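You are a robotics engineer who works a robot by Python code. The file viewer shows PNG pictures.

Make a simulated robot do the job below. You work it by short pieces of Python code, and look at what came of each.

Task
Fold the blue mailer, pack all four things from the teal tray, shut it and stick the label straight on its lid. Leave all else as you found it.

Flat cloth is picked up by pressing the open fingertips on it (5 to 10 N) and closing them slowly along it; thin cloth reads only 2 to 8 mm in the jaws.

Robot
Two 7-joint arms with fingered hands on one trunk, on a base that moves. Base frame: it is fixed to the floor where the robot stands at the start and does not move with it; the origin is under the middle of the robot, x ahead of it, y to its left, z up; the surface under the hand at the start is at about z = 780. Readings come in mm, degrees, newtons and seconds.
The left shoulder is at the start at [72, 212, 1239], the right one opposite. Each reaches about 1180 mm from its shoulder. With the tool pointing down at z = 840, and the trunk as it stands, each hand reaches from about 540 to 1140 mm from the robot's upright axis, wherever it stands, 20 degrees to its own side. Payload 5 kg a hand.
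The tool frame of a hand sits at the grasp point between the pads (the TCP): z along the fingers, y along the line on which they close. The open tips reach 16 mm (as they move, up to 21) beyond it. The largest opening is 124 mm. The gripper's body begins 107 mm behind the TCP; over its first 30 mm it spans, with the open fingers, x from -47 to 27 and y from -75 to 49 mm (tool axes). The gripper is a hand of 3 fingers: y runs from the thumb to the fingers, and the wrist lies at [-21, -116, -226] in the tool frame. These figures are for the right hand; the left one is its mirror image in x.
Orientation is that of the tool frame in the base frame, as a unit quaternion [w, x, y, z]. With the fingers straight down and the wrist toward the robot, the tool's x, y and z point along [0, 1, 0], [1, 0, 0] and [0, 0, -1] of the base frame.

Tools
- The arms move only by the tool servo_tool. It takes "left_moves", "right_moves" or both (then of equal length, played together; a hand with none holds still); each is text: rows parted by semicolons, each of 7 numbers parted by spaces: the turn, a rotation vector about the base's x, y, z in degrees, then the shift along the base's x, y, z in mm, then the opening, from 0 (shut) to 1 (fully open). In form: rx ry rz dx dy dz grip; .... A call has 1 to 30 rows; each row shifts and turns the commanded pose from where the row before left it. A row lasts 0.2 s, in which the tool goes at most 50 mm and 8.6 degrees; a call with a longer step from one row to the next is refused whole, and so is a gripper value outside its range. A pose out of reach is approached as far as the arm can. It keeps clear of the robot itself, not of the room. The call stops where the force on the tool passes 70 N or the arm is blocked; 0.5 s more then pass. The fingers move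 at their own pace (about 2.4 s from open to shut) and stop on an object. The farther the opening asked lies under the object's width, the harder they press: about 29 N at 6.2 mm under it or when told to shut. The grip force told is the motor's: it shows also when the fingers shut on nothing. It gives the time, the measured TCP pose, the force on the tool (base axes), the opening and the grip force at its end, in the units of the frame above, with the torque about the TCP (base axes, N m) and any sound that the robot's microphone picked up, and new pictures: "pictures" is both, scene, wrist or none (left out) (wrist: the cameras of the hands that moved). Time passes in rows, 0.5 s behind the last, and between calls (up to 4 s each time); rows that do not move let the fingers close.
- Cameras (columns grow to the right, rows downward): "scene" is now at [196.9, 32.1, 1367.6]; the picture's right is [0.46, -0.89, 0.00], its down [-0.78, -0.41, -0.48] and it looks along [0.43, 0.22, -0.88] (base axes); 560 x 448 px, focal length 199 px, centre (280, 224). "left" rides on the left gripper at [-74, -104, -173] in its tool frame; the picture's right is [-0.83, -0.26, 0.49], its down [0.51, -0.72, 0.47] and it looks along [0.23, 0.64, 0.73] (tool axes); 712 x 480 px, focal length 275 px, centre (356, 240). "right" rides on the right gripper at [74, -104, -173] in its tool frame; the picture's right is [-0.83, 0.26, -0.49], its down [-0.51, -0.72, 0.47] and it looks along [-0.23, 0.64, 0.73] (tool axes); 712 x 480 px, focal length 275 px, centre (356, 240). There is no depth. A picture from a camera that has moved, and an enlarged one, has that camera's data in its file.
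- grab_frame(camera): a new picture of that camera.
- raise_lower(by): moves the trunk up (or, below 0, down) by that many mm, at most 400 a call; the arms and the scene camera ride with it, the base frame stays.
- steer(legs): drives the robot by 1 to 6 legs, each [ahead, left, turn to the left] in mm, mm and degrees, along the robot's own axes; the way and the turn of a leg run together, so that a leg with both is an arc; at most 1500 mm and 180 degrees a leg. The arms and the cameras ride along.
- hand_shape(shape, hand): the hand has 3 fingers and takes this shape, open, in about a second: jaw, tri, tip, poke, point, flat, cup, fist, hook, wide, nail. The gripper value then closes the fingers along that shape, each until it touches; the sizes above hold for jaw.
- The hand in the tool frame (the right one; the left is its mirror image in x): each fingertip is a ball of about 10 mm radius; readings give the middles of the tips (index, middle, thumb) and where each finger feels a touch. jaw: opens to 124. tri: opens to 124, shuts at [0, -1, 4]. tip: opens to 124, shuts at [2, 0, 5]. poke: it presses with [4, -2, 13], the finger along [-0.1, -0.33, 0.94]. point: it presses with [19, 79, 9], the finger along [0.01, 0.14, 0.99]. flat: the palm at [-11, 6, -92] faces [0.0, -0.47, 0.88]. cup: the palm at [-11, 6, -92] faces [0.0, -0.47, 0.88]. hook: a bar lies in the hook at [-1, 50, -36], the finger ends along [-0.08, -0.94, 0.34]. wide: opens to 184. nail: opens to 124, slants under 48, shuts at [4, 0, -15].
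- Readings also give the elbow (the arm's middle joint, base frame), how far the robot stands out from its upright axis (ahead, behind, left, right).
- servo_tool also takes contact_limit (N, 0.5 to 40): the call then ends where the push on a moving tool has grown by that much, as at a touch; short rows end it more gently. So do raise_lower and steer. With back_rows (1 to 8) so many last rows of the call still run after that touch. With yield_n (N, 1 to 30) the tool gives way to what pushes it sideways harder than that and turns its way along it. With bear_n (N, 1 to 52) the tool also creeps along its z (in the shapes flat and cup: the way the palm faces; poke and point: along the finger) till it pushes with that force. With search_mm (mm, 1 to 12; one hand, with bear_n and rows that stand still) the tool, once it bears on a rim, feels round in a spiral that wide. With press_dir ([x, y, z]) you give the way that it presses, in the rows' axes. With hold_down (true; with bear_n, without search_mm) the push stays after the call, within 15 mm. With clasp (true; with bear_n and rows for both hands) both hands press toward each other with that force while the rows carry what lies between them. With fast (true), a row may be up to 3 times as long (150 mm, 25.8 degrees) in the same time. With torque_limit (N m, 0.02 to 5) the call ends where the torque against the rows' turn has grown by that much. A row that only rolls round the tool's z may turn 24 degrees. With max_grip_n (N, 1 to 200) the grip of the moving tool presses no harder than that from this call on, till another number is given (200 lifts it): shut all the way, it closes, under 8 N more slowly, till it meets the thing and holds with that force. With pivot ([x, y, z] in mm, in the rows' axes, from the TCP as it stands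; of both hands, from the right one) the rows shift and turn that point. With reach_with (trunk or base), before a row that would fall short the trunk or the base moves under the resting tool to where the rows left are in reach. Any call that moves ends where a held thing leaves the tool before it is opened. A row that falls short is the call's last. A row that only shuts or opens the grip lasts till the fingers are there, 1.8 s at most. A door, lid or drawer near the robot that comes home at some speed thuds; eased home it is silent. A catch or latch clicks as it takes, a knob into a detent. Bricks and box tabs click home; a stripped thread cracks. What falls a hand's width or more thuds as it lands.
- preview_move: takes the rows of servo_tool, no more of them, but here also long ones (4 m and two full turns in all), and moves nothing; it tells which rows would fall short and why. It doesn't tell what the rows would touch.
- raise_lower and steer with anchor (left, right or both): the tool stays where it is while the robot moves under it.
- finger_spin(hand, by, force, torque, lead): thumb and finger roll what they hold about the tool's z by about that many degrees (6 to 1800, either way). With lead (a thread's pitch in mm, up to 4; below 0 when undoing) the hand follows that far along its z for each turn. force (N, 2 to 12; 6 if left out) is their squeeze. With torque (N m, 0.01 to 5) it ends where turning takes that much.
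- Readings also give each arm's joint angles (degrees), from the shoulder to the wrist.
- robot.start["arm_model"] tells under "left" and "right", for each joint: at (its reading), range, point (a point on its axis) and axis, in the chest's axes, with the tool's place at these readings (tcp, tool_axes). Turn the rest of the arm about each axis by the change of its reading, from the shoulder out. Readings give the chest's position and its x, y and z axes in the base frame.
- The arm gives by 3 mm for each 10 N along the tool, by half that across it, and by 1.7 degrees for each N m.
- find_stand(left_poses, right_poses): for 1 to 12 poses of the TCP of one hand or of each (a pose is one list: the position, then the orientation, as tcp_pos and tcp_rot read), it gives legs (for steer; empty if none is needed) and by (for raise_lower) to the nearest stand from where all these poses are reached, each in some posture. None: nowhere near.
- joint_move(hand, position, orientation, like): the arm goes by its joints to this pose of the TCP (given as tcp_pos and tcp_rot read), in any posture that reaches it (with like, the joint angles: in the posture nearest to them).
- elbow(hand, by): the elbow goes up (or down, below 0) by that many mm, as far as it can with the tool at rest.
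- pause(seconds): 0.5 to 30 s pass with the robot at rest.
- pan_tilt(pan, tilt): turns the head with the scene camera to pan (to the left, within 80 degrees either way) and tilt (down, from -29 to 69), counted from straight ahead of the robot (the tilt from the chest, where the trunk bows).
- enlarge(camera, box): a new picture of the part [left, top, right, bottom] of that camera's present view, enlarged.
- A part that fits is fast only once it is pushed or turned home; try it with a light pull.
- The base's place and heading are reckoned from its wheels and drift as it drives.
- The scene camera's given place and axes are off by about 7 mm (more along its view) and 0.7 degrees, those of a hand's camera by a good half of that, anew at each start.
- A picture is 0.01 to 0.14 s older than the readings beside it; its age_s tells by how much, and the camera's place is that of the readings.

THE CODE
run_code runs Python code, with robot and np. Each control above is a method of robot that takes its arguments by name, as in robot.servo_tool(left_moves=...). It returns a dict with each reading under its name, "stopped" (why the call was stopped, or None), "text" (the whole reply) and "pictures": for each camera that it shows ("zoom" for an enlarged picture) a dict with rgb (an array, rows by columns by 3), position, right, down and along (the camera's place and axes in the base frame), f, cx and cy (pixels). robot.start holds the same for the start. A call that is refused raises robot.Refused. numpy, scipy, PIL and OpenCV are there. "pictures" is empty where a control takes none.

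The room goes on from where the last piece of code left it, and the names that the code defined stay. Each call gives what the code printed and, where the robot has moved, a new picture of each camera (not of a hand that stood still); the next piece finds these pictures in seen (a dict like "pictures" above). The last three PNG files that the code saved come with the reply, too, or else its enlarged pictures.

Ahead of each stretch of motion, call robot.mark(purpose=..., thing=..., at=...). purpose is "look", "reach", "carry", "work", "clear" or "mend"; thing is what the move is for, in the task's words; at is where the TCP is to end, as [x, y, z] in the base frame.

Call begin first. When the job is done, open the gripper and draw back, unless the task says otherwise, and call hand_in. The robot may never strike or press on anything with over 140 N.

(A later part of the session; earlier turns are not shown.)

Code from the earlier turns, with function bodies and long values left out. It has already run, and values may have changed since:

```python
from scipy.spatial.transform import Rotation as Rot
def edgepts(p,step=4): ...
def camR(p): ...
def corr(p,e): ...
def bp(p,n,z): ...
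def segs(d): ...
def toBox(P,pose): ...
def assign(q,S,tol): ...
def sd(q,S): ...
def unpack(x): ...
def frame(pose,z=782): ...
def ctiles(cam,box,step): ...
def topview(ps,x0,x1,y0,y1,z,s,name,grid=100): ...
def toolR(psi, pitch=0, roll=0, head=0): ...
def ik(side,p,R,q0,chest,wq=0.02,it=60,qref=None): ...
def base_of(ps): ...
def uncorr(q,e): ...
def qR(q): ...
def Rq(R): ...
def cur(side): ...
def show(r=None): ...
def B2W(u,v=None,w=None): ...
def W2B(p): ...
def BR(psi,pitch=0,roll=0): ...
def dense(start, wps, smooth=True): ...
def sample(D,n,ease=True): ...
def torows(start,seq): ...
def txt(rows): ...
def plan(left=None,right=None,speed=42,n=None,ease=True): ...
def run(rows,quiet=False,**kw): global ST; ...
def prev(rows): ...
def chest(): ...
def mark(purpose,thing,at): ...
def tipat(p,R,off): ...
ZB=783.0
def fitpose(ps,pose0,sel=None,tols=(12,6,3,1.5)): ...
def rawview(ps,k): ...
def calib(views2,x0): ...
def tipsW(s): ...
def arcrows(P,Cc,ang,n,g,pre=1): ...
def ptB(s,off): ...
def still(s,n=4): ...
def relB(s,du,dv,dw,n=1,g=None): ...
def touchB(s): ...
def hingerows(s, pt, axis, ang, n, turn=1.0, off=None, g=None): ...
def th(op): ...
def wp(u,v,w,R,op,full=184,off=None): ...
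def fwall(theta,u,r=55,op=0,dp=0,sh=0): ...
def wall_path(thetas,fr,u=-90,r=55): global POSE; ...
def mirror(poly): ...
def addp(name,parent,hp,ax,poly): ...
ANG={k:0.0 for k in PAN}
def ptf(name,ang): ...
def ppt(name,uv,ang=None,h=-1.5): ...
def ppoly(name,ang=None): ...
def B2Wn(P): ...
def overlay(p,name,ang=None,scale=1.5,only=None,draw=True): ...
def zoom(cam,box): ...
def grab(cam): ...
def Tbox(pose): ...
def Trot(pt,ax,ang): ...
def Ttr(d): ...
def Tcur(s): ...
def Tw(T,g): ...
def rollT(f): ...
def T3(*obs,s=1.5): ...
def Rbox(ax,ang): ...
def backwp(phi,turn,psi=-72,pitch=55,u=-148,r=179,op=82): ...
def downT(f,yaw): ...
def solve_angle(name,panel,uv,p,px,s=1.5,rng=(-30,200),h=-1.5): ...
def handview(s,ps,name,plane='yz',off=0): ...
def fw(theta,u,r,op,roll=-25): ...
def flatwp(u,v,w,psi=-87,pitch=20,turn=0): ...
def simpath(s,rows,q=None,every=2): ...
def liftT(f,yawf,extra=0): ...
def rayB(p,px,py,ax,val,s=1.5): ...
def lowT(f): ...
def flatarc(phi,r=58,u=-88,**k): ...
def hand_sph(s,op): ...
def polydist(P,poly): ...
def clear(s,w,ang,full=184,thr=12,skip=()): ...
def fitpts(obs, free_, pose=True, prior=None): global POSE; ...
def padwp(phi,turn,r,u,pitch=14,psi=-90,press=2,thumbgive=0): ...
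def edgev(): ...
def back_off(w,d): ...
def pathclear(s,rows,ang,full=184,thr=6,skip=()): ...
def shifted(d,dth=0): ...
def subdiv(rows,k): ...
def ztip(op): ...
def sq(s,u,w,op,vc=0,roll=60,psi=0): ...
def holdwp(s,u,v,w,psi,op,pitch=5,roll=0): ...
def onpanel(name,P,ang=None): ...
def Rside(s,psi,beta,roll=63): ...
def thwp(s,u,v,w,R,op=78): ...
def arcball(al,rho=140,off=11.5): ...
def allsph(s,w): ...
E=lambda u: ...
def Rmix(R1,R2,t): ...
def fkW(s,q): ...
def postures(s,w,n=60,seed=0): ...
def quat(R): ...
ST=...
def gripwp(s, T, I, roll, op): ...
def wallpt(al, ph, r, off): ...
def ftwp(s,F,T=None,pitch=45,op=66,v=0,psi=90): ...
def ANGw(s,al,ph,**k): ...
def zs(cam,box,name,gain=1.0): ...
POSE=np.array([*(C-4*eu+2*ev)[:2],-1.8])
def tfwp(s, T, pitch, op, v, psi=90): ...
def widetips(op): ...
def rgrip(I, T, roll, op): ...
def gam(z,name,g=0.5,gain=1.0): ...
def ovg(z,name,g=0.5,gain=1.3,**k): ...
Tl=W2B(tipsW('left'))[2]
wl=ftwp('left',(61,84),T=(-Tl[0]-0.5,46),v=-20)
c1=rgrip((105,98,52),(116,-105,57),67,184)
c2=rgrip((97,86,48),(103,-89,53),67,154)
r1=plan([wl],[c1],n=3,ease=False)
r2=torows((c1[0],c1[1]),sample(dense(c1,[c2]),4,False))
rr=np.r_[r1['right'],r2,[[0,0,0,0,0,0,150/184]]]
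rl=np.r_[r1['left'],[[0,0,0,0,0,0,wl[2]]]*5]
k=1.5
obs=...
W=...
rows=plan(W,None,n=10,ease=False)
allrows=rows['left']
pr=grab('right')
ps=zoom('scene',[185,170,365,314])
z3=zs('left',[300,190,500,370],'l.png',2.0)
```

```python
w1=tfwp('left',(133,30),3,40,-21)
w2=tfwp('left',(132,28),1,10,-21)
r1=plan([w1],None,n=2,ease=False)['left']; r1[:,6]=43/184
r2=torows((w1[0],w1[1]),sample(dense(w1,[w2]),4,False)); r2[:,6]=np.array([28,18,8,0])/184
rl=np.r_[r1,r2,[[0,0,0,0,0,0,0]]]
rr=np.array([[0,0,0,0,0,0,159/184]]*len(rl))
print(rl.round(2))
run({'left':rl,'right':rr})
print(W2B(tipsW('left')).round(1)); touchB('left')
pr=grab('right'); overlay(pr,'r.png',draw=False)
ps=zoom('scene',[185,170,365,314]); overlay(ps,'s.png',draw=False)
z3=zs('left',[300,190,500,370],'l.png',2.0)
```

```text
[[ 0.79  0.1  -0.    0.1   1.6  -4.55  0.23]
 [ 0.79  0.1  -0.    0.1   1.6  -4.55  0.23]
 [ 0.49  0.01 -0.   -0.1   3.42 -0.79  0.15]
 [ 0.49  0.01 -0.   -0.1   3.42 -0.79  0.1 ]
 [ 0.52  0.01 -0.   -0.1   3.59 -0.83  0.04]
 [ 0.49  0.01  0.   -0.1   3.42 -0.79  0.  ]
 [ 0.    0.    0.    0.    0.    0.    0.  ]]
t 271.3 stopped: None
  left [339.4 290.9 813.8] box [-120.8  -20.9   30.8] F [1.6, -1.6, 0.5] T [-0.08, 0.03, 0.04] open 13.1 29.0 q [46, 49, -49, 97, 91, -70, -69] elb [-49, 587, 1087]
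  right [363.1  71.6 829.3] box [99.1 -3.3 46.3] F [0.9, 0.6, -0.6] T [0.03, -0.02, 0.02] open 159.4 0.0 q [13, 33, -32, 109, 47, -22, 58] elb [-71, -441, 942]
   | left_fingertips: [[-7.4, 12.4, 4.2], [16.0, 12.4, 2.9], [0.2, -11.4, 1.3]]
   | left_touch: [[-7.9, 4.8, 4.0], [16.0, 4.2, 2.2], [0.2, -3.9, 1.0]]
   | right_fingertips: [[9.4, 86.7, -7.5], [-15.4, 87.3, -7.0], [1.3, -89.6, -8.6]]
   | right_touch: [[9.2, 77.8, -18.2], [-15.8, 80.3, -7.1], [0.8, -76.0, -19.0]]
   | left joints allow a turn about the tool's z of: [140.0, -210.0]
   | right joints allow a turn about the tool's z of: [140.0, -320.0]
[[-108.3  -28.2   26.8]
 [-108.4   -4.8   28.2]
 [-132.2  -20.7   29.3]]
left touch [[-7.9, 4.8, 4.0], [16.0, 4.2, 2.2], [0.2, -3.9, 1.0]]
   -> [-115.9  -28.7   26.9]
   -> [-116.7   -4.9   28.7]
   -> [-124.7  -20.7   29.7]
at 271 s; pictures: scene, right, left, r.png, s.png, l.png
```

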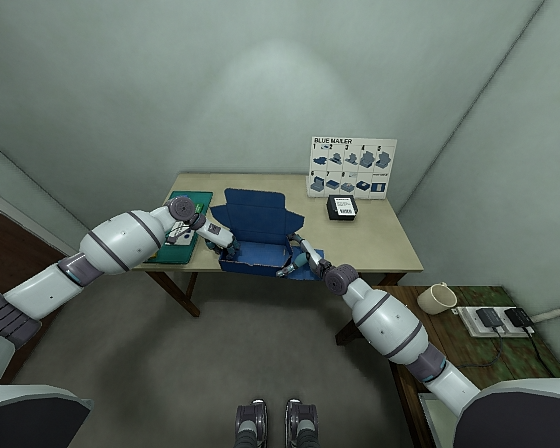

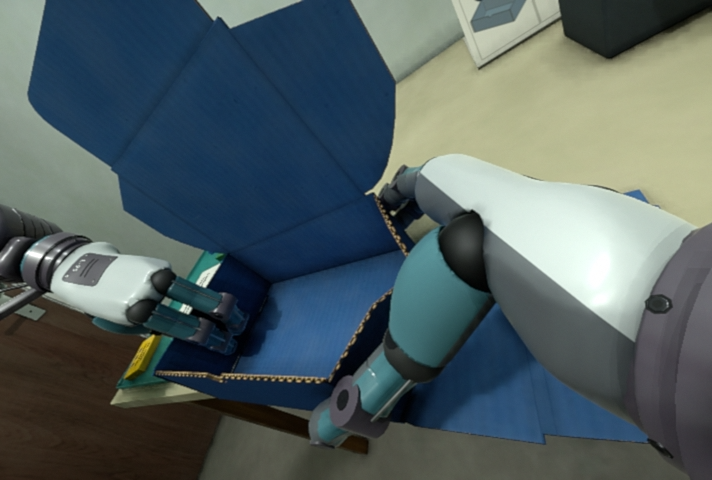

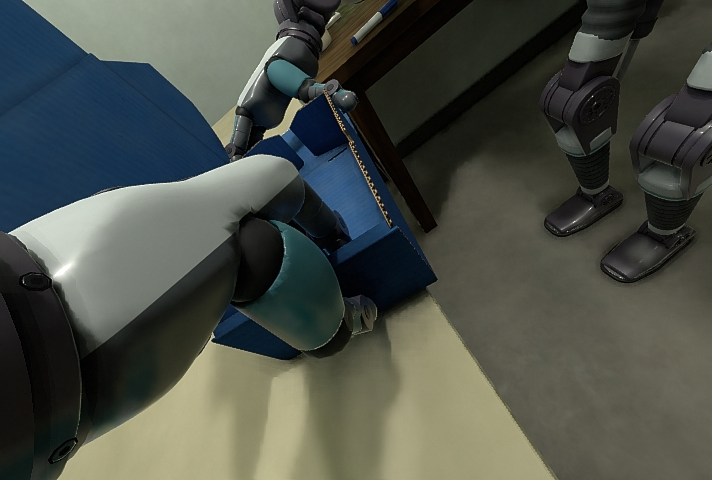

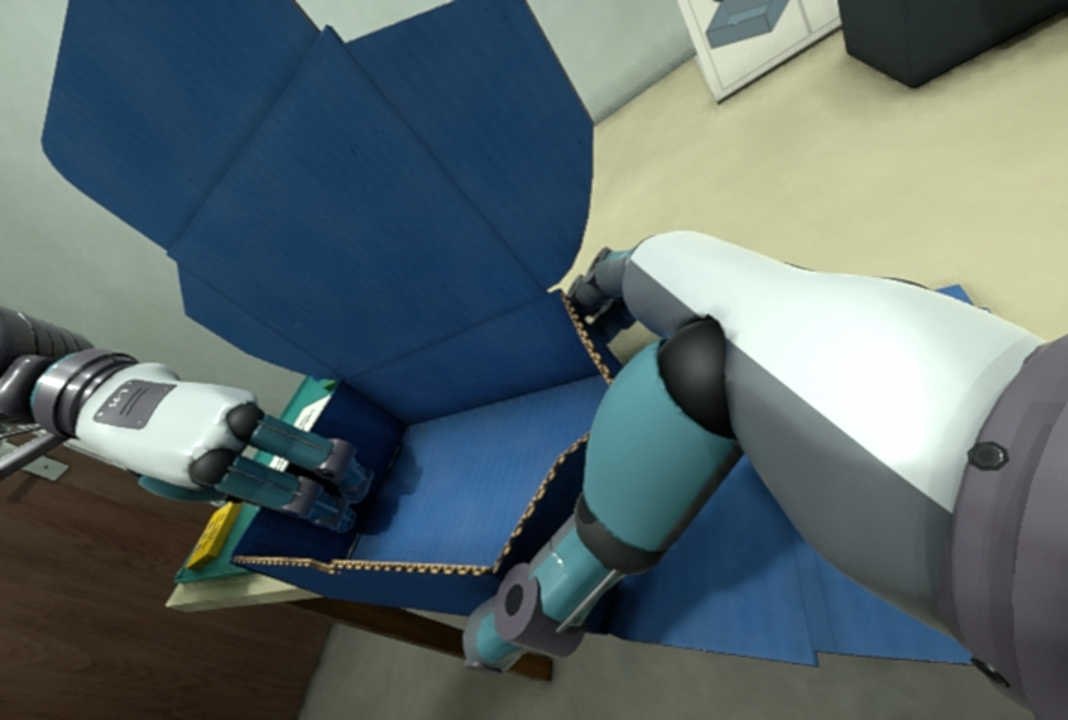

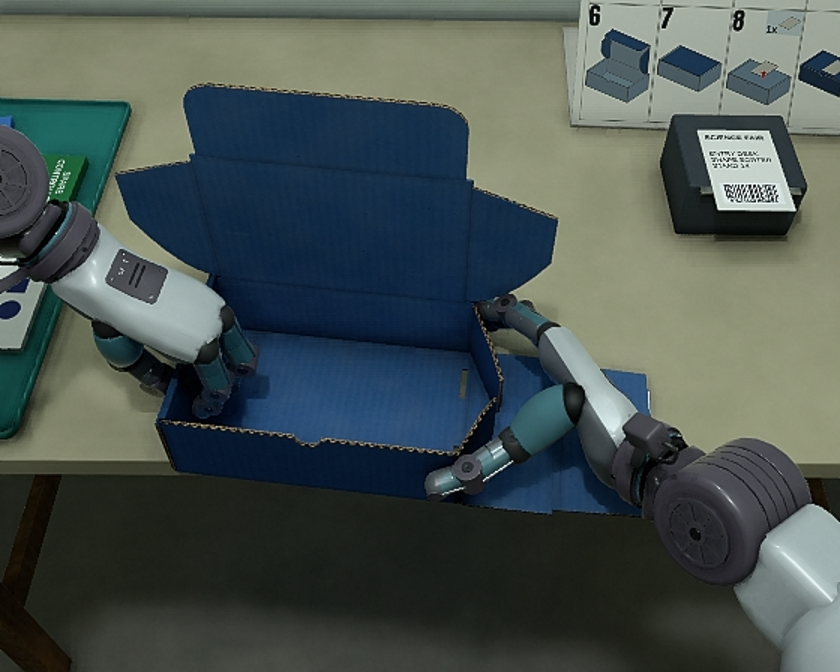

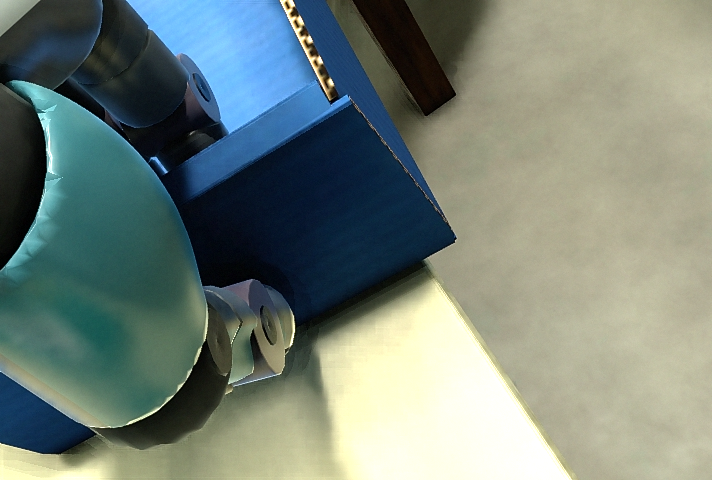

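```python
print(ST['text'][:1500]); print([k for k in ST.keys()])
zr=zoom('right',[200,250,320,385]); gam(zr,'r.png',0.5,1.3)
zl=zoom('left',[360,200,440,290]); gam(zl,'l.png',0.6,1.3)
```

```text
clock: 271.3
left_tcp_pos: [339.4, 290.9, 813.8]
left_tcp_rot: [0.01, 1.0, 0.017, 0.002]
left_wrist_force: [1.6, -1.6, 0.5]
left_ft_torque: [-0.08, 0.03, 0.04]
left_opening: 13.1
left_gripper_force: 29.0
left_shape: wide
left_fingertips: [[-7.4, 12.4, 4.2], [16.0, 12.4, 2.9], [0.2, -11.4, 1.3]]
left_touch: [[-7.9, 4.8, 4.0], [16.0, 4.2, 2.2], [0.2, -3.9, 1.0]]
left_joint angles: [46.2, 49.2, -49.4, 96.6, 91.0, -69.5, -68.9]
left_elbow: [-48.6, 587.4, 1086.6]
right_tcp_pos: [363.1, 71.6, 829.3]
right_tcp_rot: [-0.412, 0.602, 0.577, 0.367]
right_wrist_force: [0.9, 0.6, -0.6]
right_ft_torque: [0.03, -0.02, 0.02]
right_opening: 159.4
right_gripper_force: 0.0
right_shape: wide
right_fingertips: [[9.4, 86.7, -7.5], [-15.4, 87.3, -7.0], [1.3, -89.6, -8.6]]
right_touch: [[9.2, 77.8, -18.2], [-15.8, 80.3, -7.1], [0.8, -76.0, -19.0]]
right_joint angles: [12.8, 33.0, -31.6, 108.6, 46.7, -21.5, 58.3]
right_elbow: [-71.3, -440.8, 942.2]
left joints allow a turn about the tool's z of: [140.0, -210.0]
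right joints allow a turn about the tool's z of: [140.0, -320.0]
trunk travel left (down, up): [-535.0, 28.0]
robot x, y, heading: [-190.8, 1.8, 8.5]
stands out: [666.0, 260.0, 652.0, 550.0]
chest position: [-184.7, 1.8, 1358.0]
chest axes: [[0.9627, 0.1432, -0.2294], [-0.1471, 0.9891, 0.0], [0.2269, 0.0337, 0.9733]]
head pan, tilt: [-0.1, 49.9]
['stopped', 'text', 'clock', 'left_tcp_pos', 'left_tcp_rot', 'left_wrist_force', 'left_ft_torque', 'left_opening', 'left_gripper_force', 'left_shape', 'left_fingertips', 'left_touch', 'left_joint angles', 'left_elbow', 'right_tcp_pos', 'right_tcp_rot', 'right_wrist_force', 'right_ft_torque', 'right_opening', 'right_gripper_force', 'right_shape', 'right_fingertips', 'right_touch', 'right_joint angles', 'right_elbow', "left joints allow a turn about the tool's z of", "right joints allow a turn about the tool's z of", 'trunk travel left (down, up)', 'robot x, y, heading', 'stands out', 'chest position', 'chest axes', 'head pan, tilt', 'pictures']
at 271 s; pictures: r.png, l.png
```

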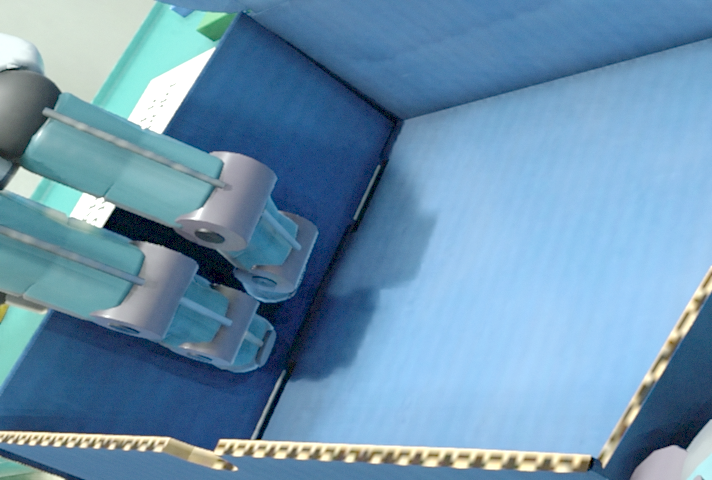

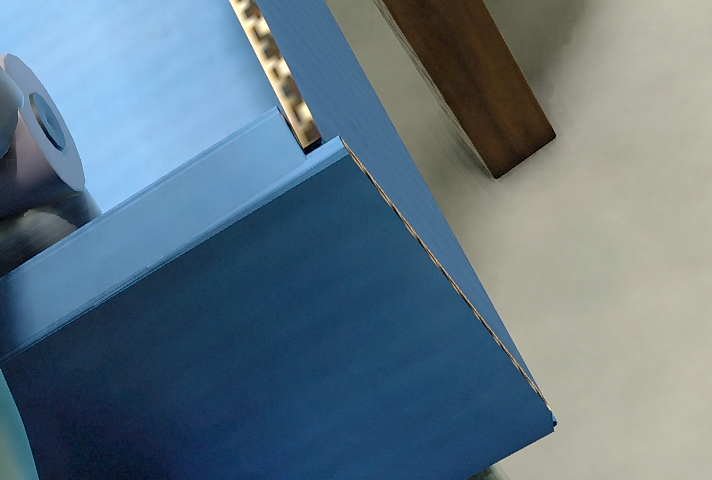

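```python
C,eu,ev=frame(POSE,ZB)
rl=relB('left',0,0,-13,5,g=0); rl[:,:3]=ev*1.5
run({'left':rl},contact_limit=40)
print(W2B(tipsW('left')).round(1))
zr=zoom('right',[200,250,320,385]); gam(zr,'r.png',0.5,1.3)
zl=zoom('left',[340,180,460,290]); gam(zl,'l.png',0.6,1.3)
```

```text
t 272.7 stopped: None
  left [339.8 288.6 812.4] box [-118.5  -20.6   29.4] F [0.5, -0.9, 26.5] T [-0.07, 0.06, 0.08] open 11.3 29.4 q [48, 48, -52, 99, 83, -71, -62] elb [-36, 584, 1088]
  right [362.   71.7 827.5] box [98.9 -4.4 44.5] F [1.8, 1.2, 0.4] T [-0.05, -0.18, 0.08] open 158.8 0.0 q [13, 33, -32, 108, 47, -21, 58] elb [-70, -444, 942]
   | left_fingertips: [[-10.8, 10.1, 2.0], [15.2, 11.2, 1.8], [-1.2, -13.9, 1.9]]
   | left_touch: [[-9.5, 3.0, 4.4], [15.2, 4.2, 2.4], [-0.5, -6.1, 0.6]]
   | right_fingertips: [[8.8, 86.0, -7.3], [-15.2, 88.0, -5.7], [-0.6, -89.7, -7.6]]
   | right_touch: [[8.6, 76.9, -17.4], [-16.0, 80.0, -5.8], [0.0, -76.6, -17.6]]
   | left joints allow a turn about the tool's z of: [140.0, -220.0]
[[-108.6  -31.3   26.2]
 [-107.6   -5.3   26.5]
 [-132.5  -21.8   29.1]]
at 273 s; pictures: scene, left, r.png, l.png
```

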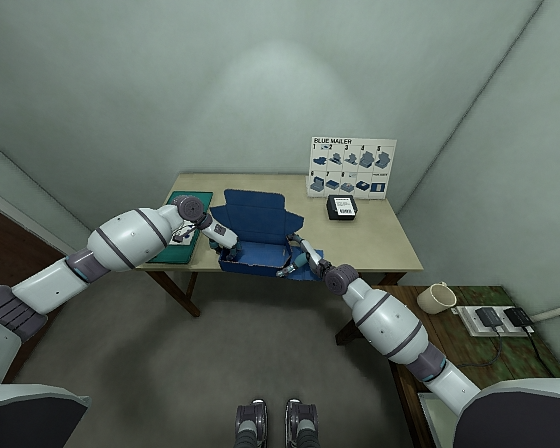

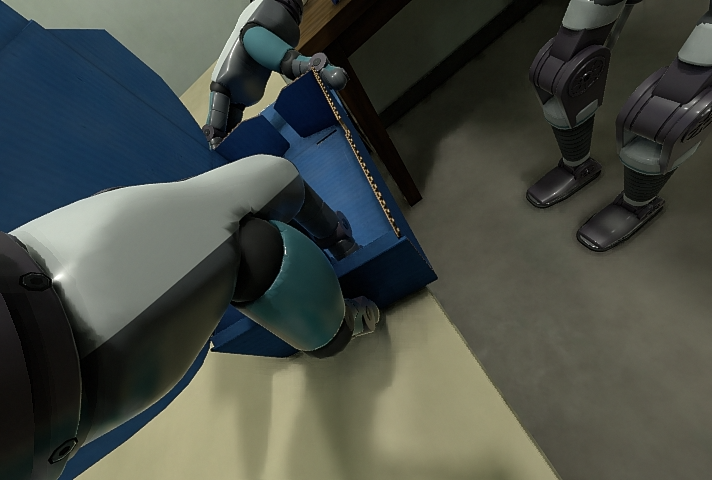

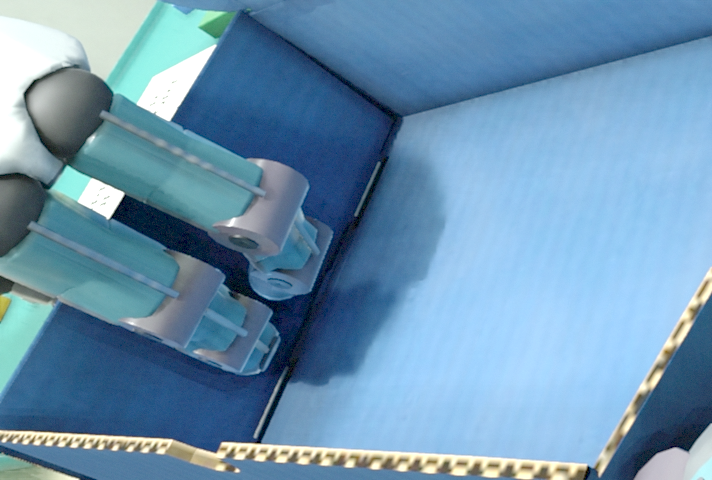

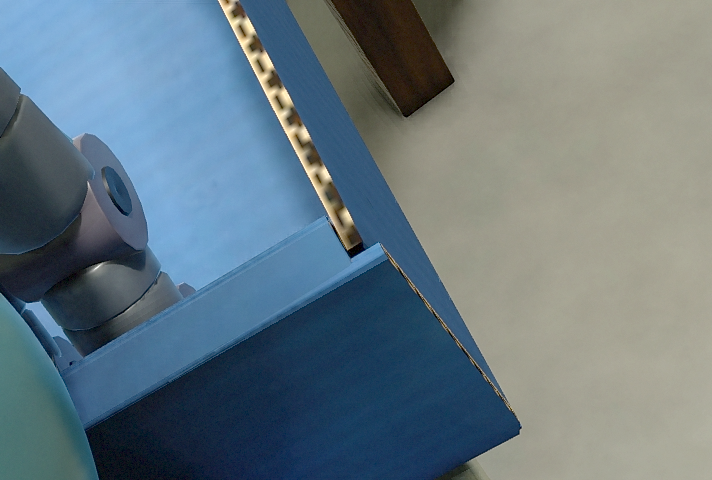

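```python
rl=relB('left',0,0,-12,5,g=0); rl[:,:3]=ev*1.0
run({'left':rl},contact_limit=28)
print(W2B(tipsW('left')).round(1))
zr=zoom('right',[200,250,320,385]); gam(zr,'r.png',0.5,1.3)
zl=zoom('left',[340,180,460,290]); gam(zl,'l.png',0.6,1.3)
```

```text
t 274.1 stopped: None
  left [340.6 288.2 800.7] box [-118.1  -19.8   17.7] F [-2.5, -2.8, 29.8] T [-0.08, 0.09, 0.05] open 10.6 29.4 q [50, 47, -55, 99, 78, -73, -59] elb [-24, 573, 1086]
  right [362.5  70.6 827.1] box [100.1  -4.   44.1] F [0.3, 0.7, -0.1] T [0.02, -0.07, 0.12] open 158.5 0.0 q [13, 33, -32, 108, 47, -21, 58] elb [-70, -444, 940]
   | left_fingertips: [[-10.8, 8.2, 3.9], [14.8, 10.0, 3.1], [-1.1, -15.0, 1.6]]
   | left_touch: [[-10.1, 2.5, 3.5], [15.1, 2.4, 3.0], [-0.6, -8.3, 1.2]]
   | right_fingertips: [[8.8, 86.0, -7.3], [-15.2, 88.0, -5.7], [-0.6, -89.7, -7.6]]
   | right_touch: [[9.8, 76.9, -19.6], [-16.4, 80.2, -5.5], [0.6, -75.9, -17.0]]
   | left joints allow a turn about the tool's z of: [150.0, -220.0]
[[-110.7  -30.5   12.3]
 [-109.    -4.9   12.7]
 [-133.1  -21.    19.1]]
at 274 s; pictures: scene, left, r.png, l.png
```

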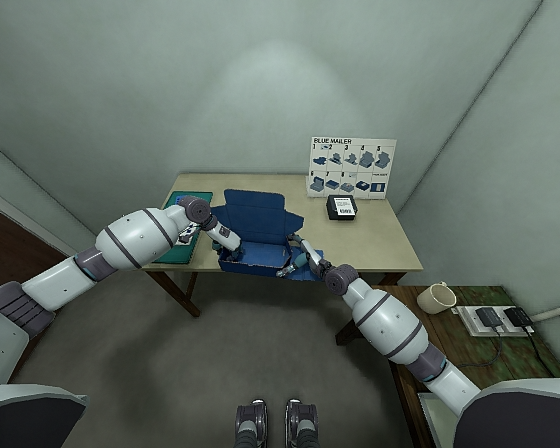

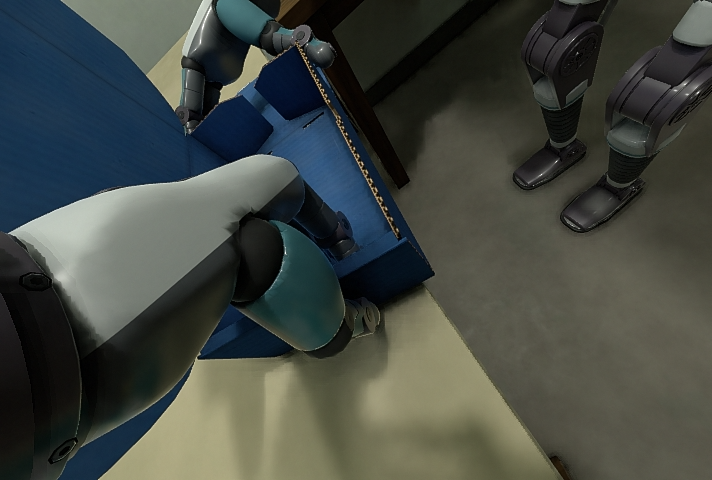

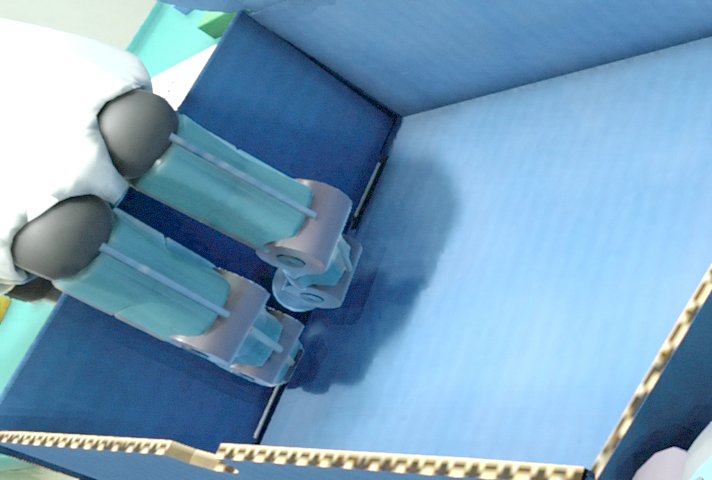

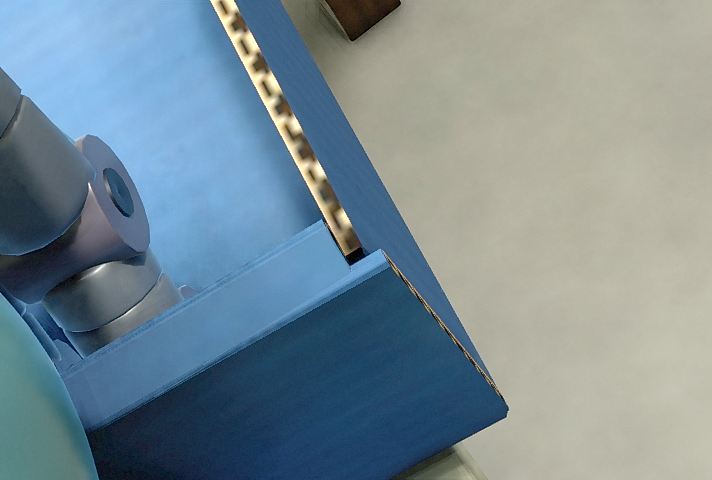

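```python
pr=grab('right'); ps=zoom('scene',[185,170,365,314])
POSE0=POSE.copy()
ANG.update(oL=90,sL=78,iL=102,F=91,B=90,eFR=72,eBR=68)
k=1.5
obs=[(zr,403*k,118*k,'base',(-112,74.8)),(zr,247*k,12*k,'iL',(-205,73.3)),(zr,590*k,474*k,'F',(117.3,-153.8)),(zl,385*k,255*k,'oL',(-198.5,-77.3)),(zl,508*k,412*k,'oL',(-120.3,-77.3)),
(ps,116,173,'fL',(-177.6,272)),(ps,558,218,'fR',(177.6,272)),(ps,646,374,'iR',(280.5,70.4)),(ps,552,513,'oR',(198.5,-77.3)),(ps,460,454,'F',(117.3,-153.8)),(ps,158,420,'oL',(-198.5,-77.3))]
fitpts(obs,['F','B'])
overlay(ps,'s.png'); overlay(pr,'r.png')
print(W2B(tipsW('left')).round(1))
def handgap(wl,wr):
    A=[(n,wl[0]+wl[1]@o,r) for n,o,r in hand_sph('left',wl[2]*184)]; B=[(n,wr[0]+wr[1]@o,r) for n,o,r in hand_sph('right',wr[2]*184)]
    return min((round(float(np.linalg.norm(a-b)-ra-rb),1),na,nb) for na,a,ra in A for nb,b,rb in B)
def midwp(s,u,v,w,R,op,x=-16):
    m=1 if s=='right' else -1
    return (tipat(B2W(u,v,w),R,[m*x,op/2+10.5,5]),R,op/184)
Lnow=(*cur('left'),10/184)
for psi in (35,50,65):
  for pit in (30,40,50):
    w=midwp('right',-116.5,-54,89,BR(psi,pit),60)
    q,e,pts=ik('right',w[0],w[1],np.array(ST['right_joint angles']),chest())
    print(psi,pit,handgap(Lnow,w),clear('right',w,ANG,thr=6)[:4],q.round().astype(int).tolist(),round(e,1),pts[3].round(),pts[5].round())
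```

```text
pose [362.6 172.8   1.5] {'F': 90.3, 'B': 89.4} res [6.1 2.9 2.  2.5 2.4 1.3 1.7 1.9 2.  3.6 3.8]
[[-108.6  -29.6   12.3]
 [-106.9   -4.    12.7]
 [-131.   -20.1   19.1]]
35 30 (2.8, 'Tbase', 'Mdip') [(0, 'Mtip', 'iL'), (0, 'Mtip', 'sL'), (2, 'Mtip', 'oL'), (6, 'Mtip', 'eFL')] [14, 8, -50, 116, -24, -49, 31] 0.0 [-102. -237.  874.] [107. 134. 993.]
35 40 (5.9, 'Tbase', 'Mdip') [(0, 'Mtip', 'iL'), (0, 'Mtip', 'sL'), (2, 'Mtip', 'oL'), (5, 'Mtip', 'eFL')] [5, 4, -44, 113, -32, -31, 29] 0.0 [-177. -219.  874.] [ 93. 124. 948.]
35 50 (9.2, 'Tbase', 'Mdip') [(0, 'Mtip', 'iL'), (0, 'Mtip', 'sL'), (2, 'Mtip', 'oL'), (5, 'Mtip', 'eFL')] [-2, -3, -35, 108, -37, -11, 25] 0.0 [-243. -178.  884.] [ 86. 119. 900.]
50 30 (3.0, 'Tbase', 'Mdip') [(0, 'Mtip', 'iL'), (0, 'Mtip', 'sL'), (2, 'Mtip', 'oL'), (6, 'Mtip', 'eFL')] [24, 18, -54, 116, -3, -43, 24] 0.0 [ -15. -310.  899.] [154.  88. 993.]
50 40 (6.0, 'Tbase', 'Mdip') [(0, 'Mtip', 'iL'), (0, 'Mtip', 'sL'), (2, 'Mtip', 'oL'), (5, 'Mtip', 'eFL')] [16, 17, -50, 113, -9, -27, 22] 0.0 [ -72. -308.  887.] [143.  75. 948.]
50 50 (9.2, 'Tbase', 'Mdip') [(0, 'Mtip', 'iL'), (0, 'Mtip', 'sL'), (2, 'Mtip', 'oL'), (5, 'Mtip', 'eFL')] [11, 14, -45, 109, -12, -11, 19] 0.0 [-119. -293.  880.] [137.  68. 900.]
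65 30 (3.8, 'Tbase', 'Mdip') [(0, 'Mtip', 'iL'), (0, 'Mtip', 'sL'), (2, 'Mtip', 'oL'), (3, 'Itip', 'oL')] [37, 27, -64, 114, 18, -33, 17] 0.0 [  84. -367.  957.] [211.  56. 993.]
65 40 (6.4, 'Tbase', 'Mdip') [(0, 'Mtip', 'iL'), (0, 'Mtip', 'sL'), (2, 'Mtip', 'oL'), (3, 'Itip', 'oL')] [32, 28, -61, 111, 14, -19, 16] 0.0 [  48. -375.  942.] [204.  40. 948.]
65 50 (9.3, 'Tbase', 'Mdip') [(0, 'Mtip', 'iL'), (0, 'Mtip', 'sL'), (2, 'Mtip', 'oL'), (3, 'Itip', 'oL')] [28, 26, -59, 106, 10, -4, 16] 0.0 [  17. -371.  928.] [200.  32. 900.]
at 274 s; pictures: s.png, r.png
```

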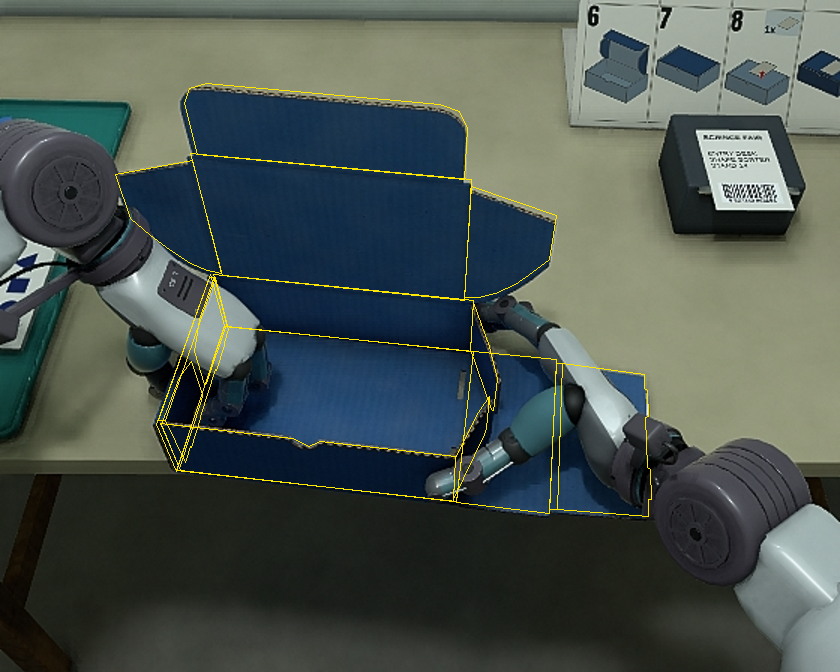

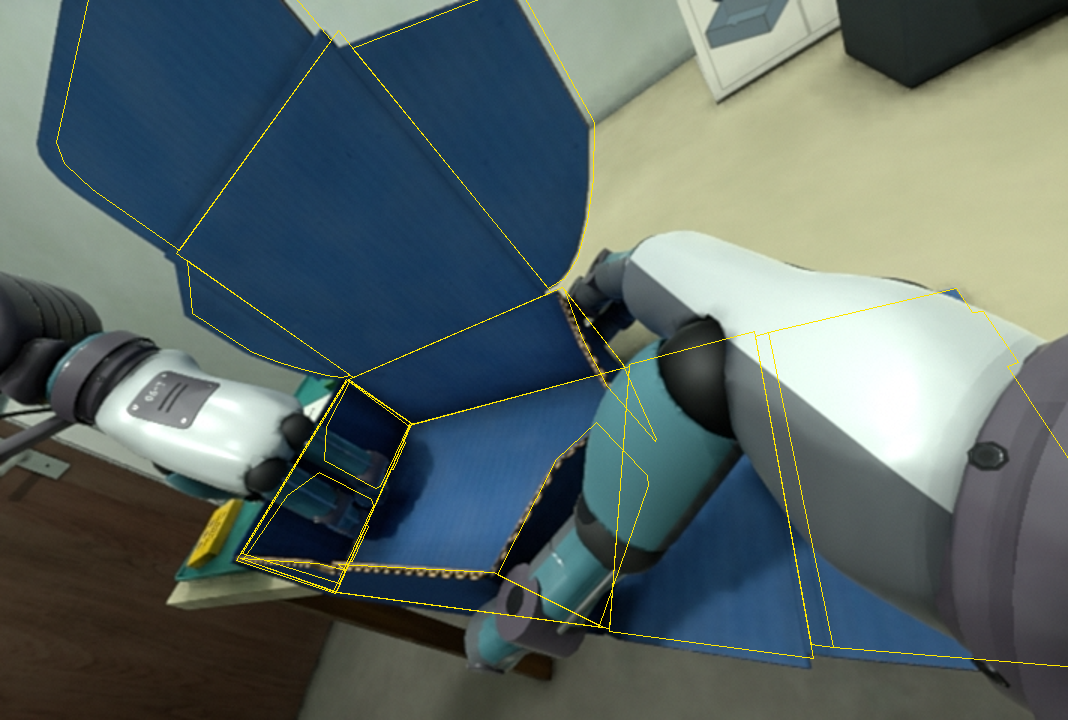

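```python
ANG.update(eFR=68,eBR=68)
Rp=BR(60,38); p0,R0_=cur('right')
tg=midwp('right',-118,-59,97,Rp,60)
def wB(u,v,w,R,op): return (B2W(u,v,w),R,op/184)
tb=W2B(tg[0]); print(tb)
WR=[wB(132,-5,50,R0_,176),wB(178,-30,66,Rmix(R0_,Rp,0.12),150),wB(165,-105,100,Rmix(R0_,Rp,0.4),100),wB(40,-135,105,Rmix(R0_,Rp,0.8),64),(tg[0]+B2W(28,-28,16)-B2W(0,0,0),Rp,60/184),tg]
rows=plan(None,WR,speed=40)
rows['right'][0,6]=172/184; rows['right'][1,6]=176/184
print(len(rows['right'])); print(rows['right'].round(1))
pathclear('right',rows['right'],ANG,thr=5); simpath('right',rows['right'],every=2)
p,R=cur('right')
for r in rows['right']:
    p=p+r[3:6]; R=Rot.from_rotvec(np.radians(r[:3])).as_matrix()@R
    g=handgap(Lnow,(p,R,r[6]))
    if g[0]<40: print(g)
print(prev(rows))
```

```text
[-95.6953957  -90.35277791  76.00576402]
16
[[  0.    0.    0.   -0.7 -15.6   3.1   0.9]
 [ -1.2  -2.    1.   -6.8 -26.3   6.9   1. ]
 [ -2.6  -4.5   2.2 -13.6 -26.7   9.1   0.8]
 [ -2.9  -5.2   2.5 -19.7  -5.7   9.8   0.8]
 [ -3.2  -5.6   2.7 -22.9   3.3  10.3   0.7]
 [ -3.1  -5.5   2.7 -22.3   3.3  10.1   0.6]
 [ -3.1  -5.5   2.7 -16.9  11.1   6.9   0.5]
 [ -3.1  -5.5   2.7  -6.9  25.6   1.    0.5]
 [ -3.1  -5.5   2.7  -6.9  25.6   1.    0.4]
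 [ -3.1  -5.5   2.7  -6.9  25.6   1.    0.4]
 [ -3.1  -5.5   2.7  -6.9  25.6   1.    0.4]
 [ -3.   -5.3   2.6  -0.8  33.6  -2.    0.3]
 [ -2.7  -4.9   2.4   5.   39.7  -4.8   0.3]
 [ -2.7  -4.9   2.4   5.   39.7  -4.8   0.3]
 [ -0.5  -1.    0.5  16.6  24.4 -10.1   0.3]
 [  0.    0.    0.   11.7  12.3  -6.9   0.3]]
0 [13, 35, -32, 109, 49, -20, 58] 0.0 elb [-71, -461, 950] wr [253, -162, 906]
2 [12, 46, -34, 113, 52, -14, 53] 0.0 elb [-70, -528, 1001] wr [236, -216, 924]
4 [7, 48, -32, 120, 45, -13, 48] 0.0 elb [-91, -548, 1017] wr [198, -219, 948]
6 [4, 48, -32, 126, 36, -14, 42] 0.0 elb [-109, -551, 1018] wr [163, -205, 970]
8 [7, 43, -36, 127, 27, -19, 34] 0.0 elb [-100, -517, 987] wr [153, -153, 977]
10 [11, 39, -42, 128, 19, -23, 26] 0.0 elb [-84, -481, 961] wr [141, -100, 985]
12 [18, 31, -49, 124, 12, -27, 19] 0.0 elb [-48, -419, 931] wr [146, -24, 984]
14 [24, 24, -54, 117, 10, -27, 14] 0.0 elb [-10, -361, 915] wr [167, 41, 972]
15 [25, 23, -55, 114, 10, -27, 14] 0.0 elb [-1, -348, 914] wr [179, 54, 965]
(32.9, 'palm', 'Mdip')
(20.5, 'palm', 'Mdip')
(8.6, 'Tbase', 'Mdip')
16 rows: every row is in reach
right fingertips at the last pose, as now bent (base frame): [[293.0, 327.0, 919.0], [315.0, 318.0, 919.0], [235.0, 201.0, 812.0]]
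None
at 274 s; pictures: scene
```

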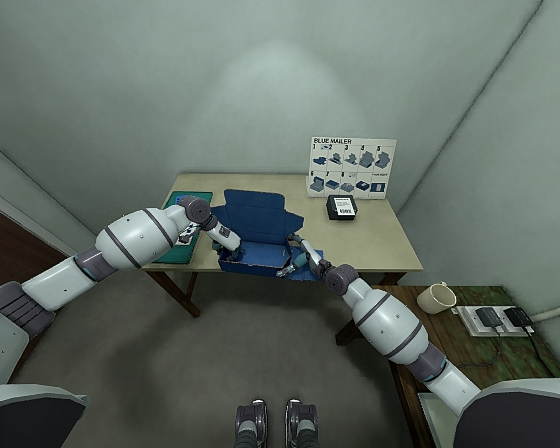

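```python
rr=np.r_[[[0,0,0,0,-3,0,172/184]],rows['right']]; rr[1,4]+=3
rr[1:3,6]=176/184
mark('reach','top of the left side wall',tg[0])
run({'right':rr})
print(W2B(tipsW('right')).round(1))
pl=grab('left'); overlay(pl,'l.png',draw=False)
pr=grab('right'); overlay(pr,'r.png',only=['sL','F','oL'])
ps=zoom('scene',[185,170,365,314]); overlay(ps,'s.png',draw=False)
```

```text
t 278.5 stopped: None
  left [340.7 288.3 800.5] box [-116.1  -18.7   17.5] F [-1.4, -4.4, 26.9] T [-0.14, 0.22, 0.05] open 10.6 29.2 q [50, 47, -55, 99, 78, -73, -59] elb [-24, 573, 1086]
  right [270.3 265.1 859.3] box [-94.8 -89.7  76.3] F [-1.4, -0.7, 0.8] T [0.03, -0.08, -0.01] open 60.1 0.1 q [25, 23, -54, 114, 10, -26, 13] elb [-4, -347, 912]
   | left_fingertips: [[-10.6, 8.8, 2.8], [14.8, 10.0, 3.1], [-1.1, -15.0, 1.6]]
   | left_touch: [[-10.3, 2.2, 4.2], [16.0, 3.1, 3.0], [-1.3, -7.5, 1.2]]
   | right_fingertips: [[8.9, 39.9, 4.5], [-15.6, 40.8, 4.5], [0.2, -40.6, 2.6]]
   | right_touch: [-, [-23.0, 62.9, -3.8], -]
   | right joints allow a turn about the tool's z of: [30.0, -290.0]
[[-128.8  -80.4   97.4]
 [-117.2  -58.8   98. ]
 [ -68.6 -105.1   49.2]]
at 279 s; pictures: scene, right, l.png, r.png, s.png
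```

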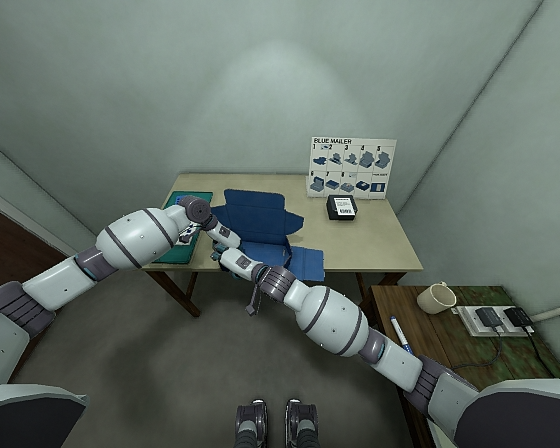

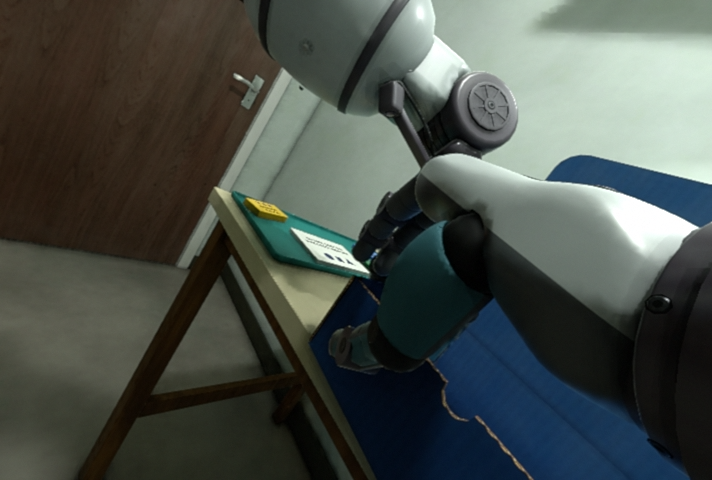

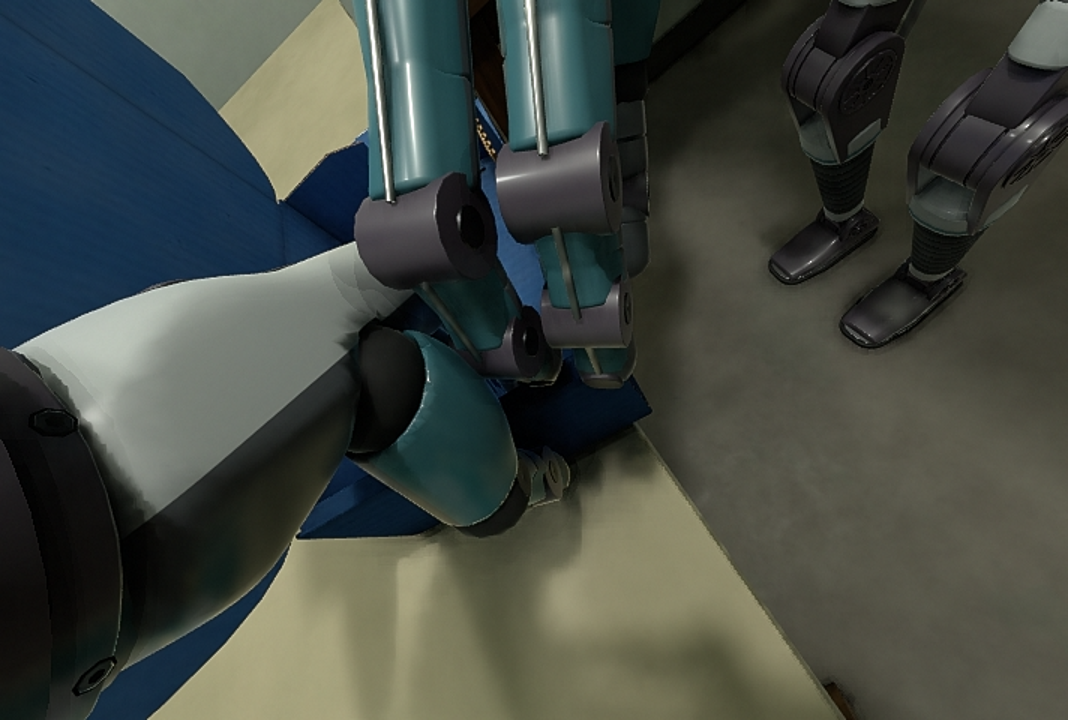

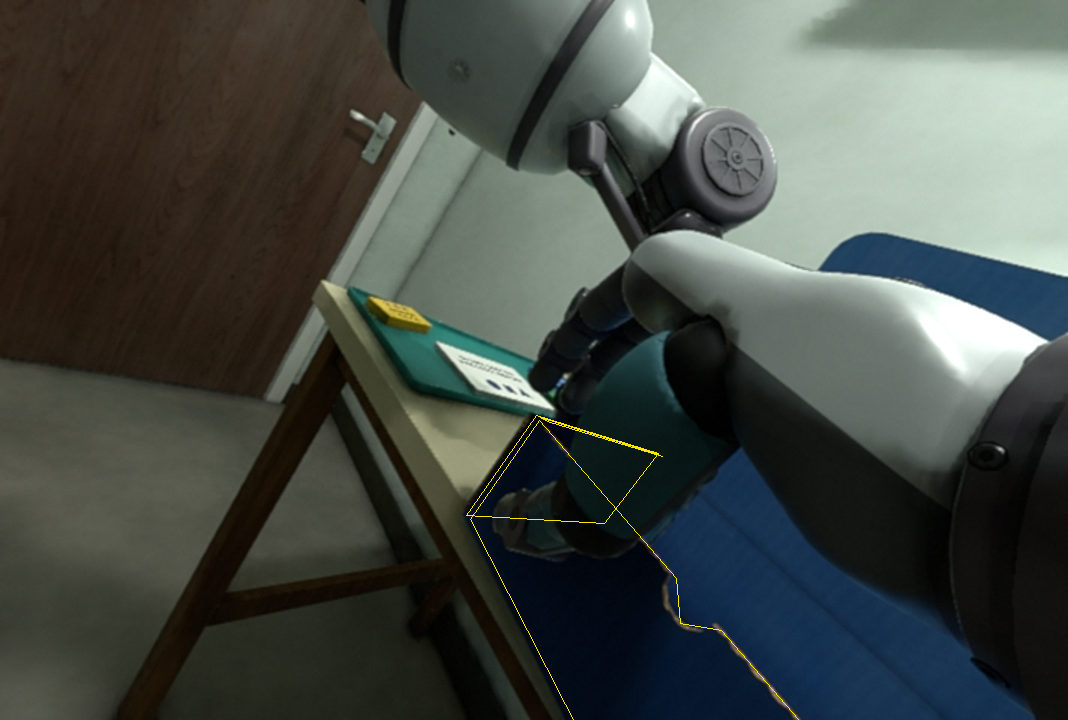

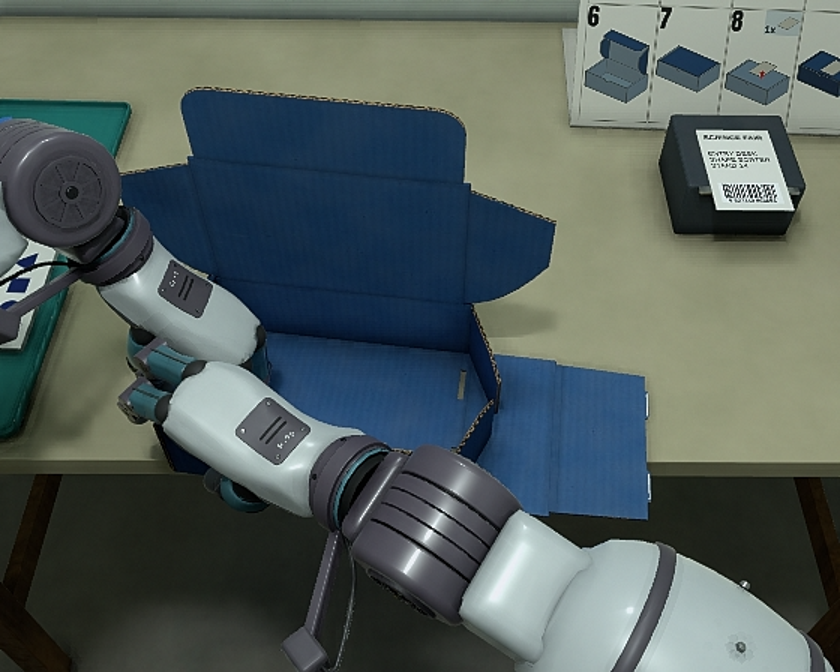

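```python
rr=np.r_[relB('right',-0.5,-4,-4,1),relB('right',0,0,-20,5)]
mark('work','top of the left side wall',cur('right')[0]+[0,0,-12])
run({'right':rr},contact_limit=24)
print(W2B(tipsW('right')).round(1)); touchB('right')
pl=grab('left'); overlay(pl,'l.png',draw=False)
```

```text
t 280.2 stopped: None
  left [340.5 288.4 800.4] box [-116.2  -18.9   17.4] F [0.0, -4.0, 26.7] T [-0.1, 0.03, 0.02] open 10.6 28.8 q [50, 47, -55, 99, 78, -73, -59] elb [-24, 573, 1086]
  right [267.4 267.8 842.3] box [-97.5 -92.6  59.3] F [-0.2, 0.7, 12.6] T [0.3, -0.46, 0.05] open 63.3 0.1 q [23, 22, -54, 112, 9, -23, 12] elb [-12, -343, 911]
   | left_fingertips: [[-10.6, 8.8, 2.8], [14.8, 10.0, 3.1], [-1.1, -15.0, 1.6]]
   | left_touch: [[-9.5, 2.5, 4.3], [15.1, 3.4, 3.4], [-1.4, -8.1, 1.3]]
   | right_fingertips: [[8.9, 39.9, 4.5], [-14.9, 46.2, 4.9], [0.2, -40.6, 2.6]]
   | right_touch: [-, [-16.5, 39.1, 8.2], -]
   | right joints allow a turn about the tool's z of: [30.0, -290.0]
[[-131.3  -83.6   81.1]
 [-123.9  -60.5   84.9]
 [ -71.8 -107.4   31.5]]
right touch [None, [-16.5, 39.1, 8.2], None]
   -> [-120.1  -60.7   77.9]
at 280 s; pictures: scene, right, l.png
```

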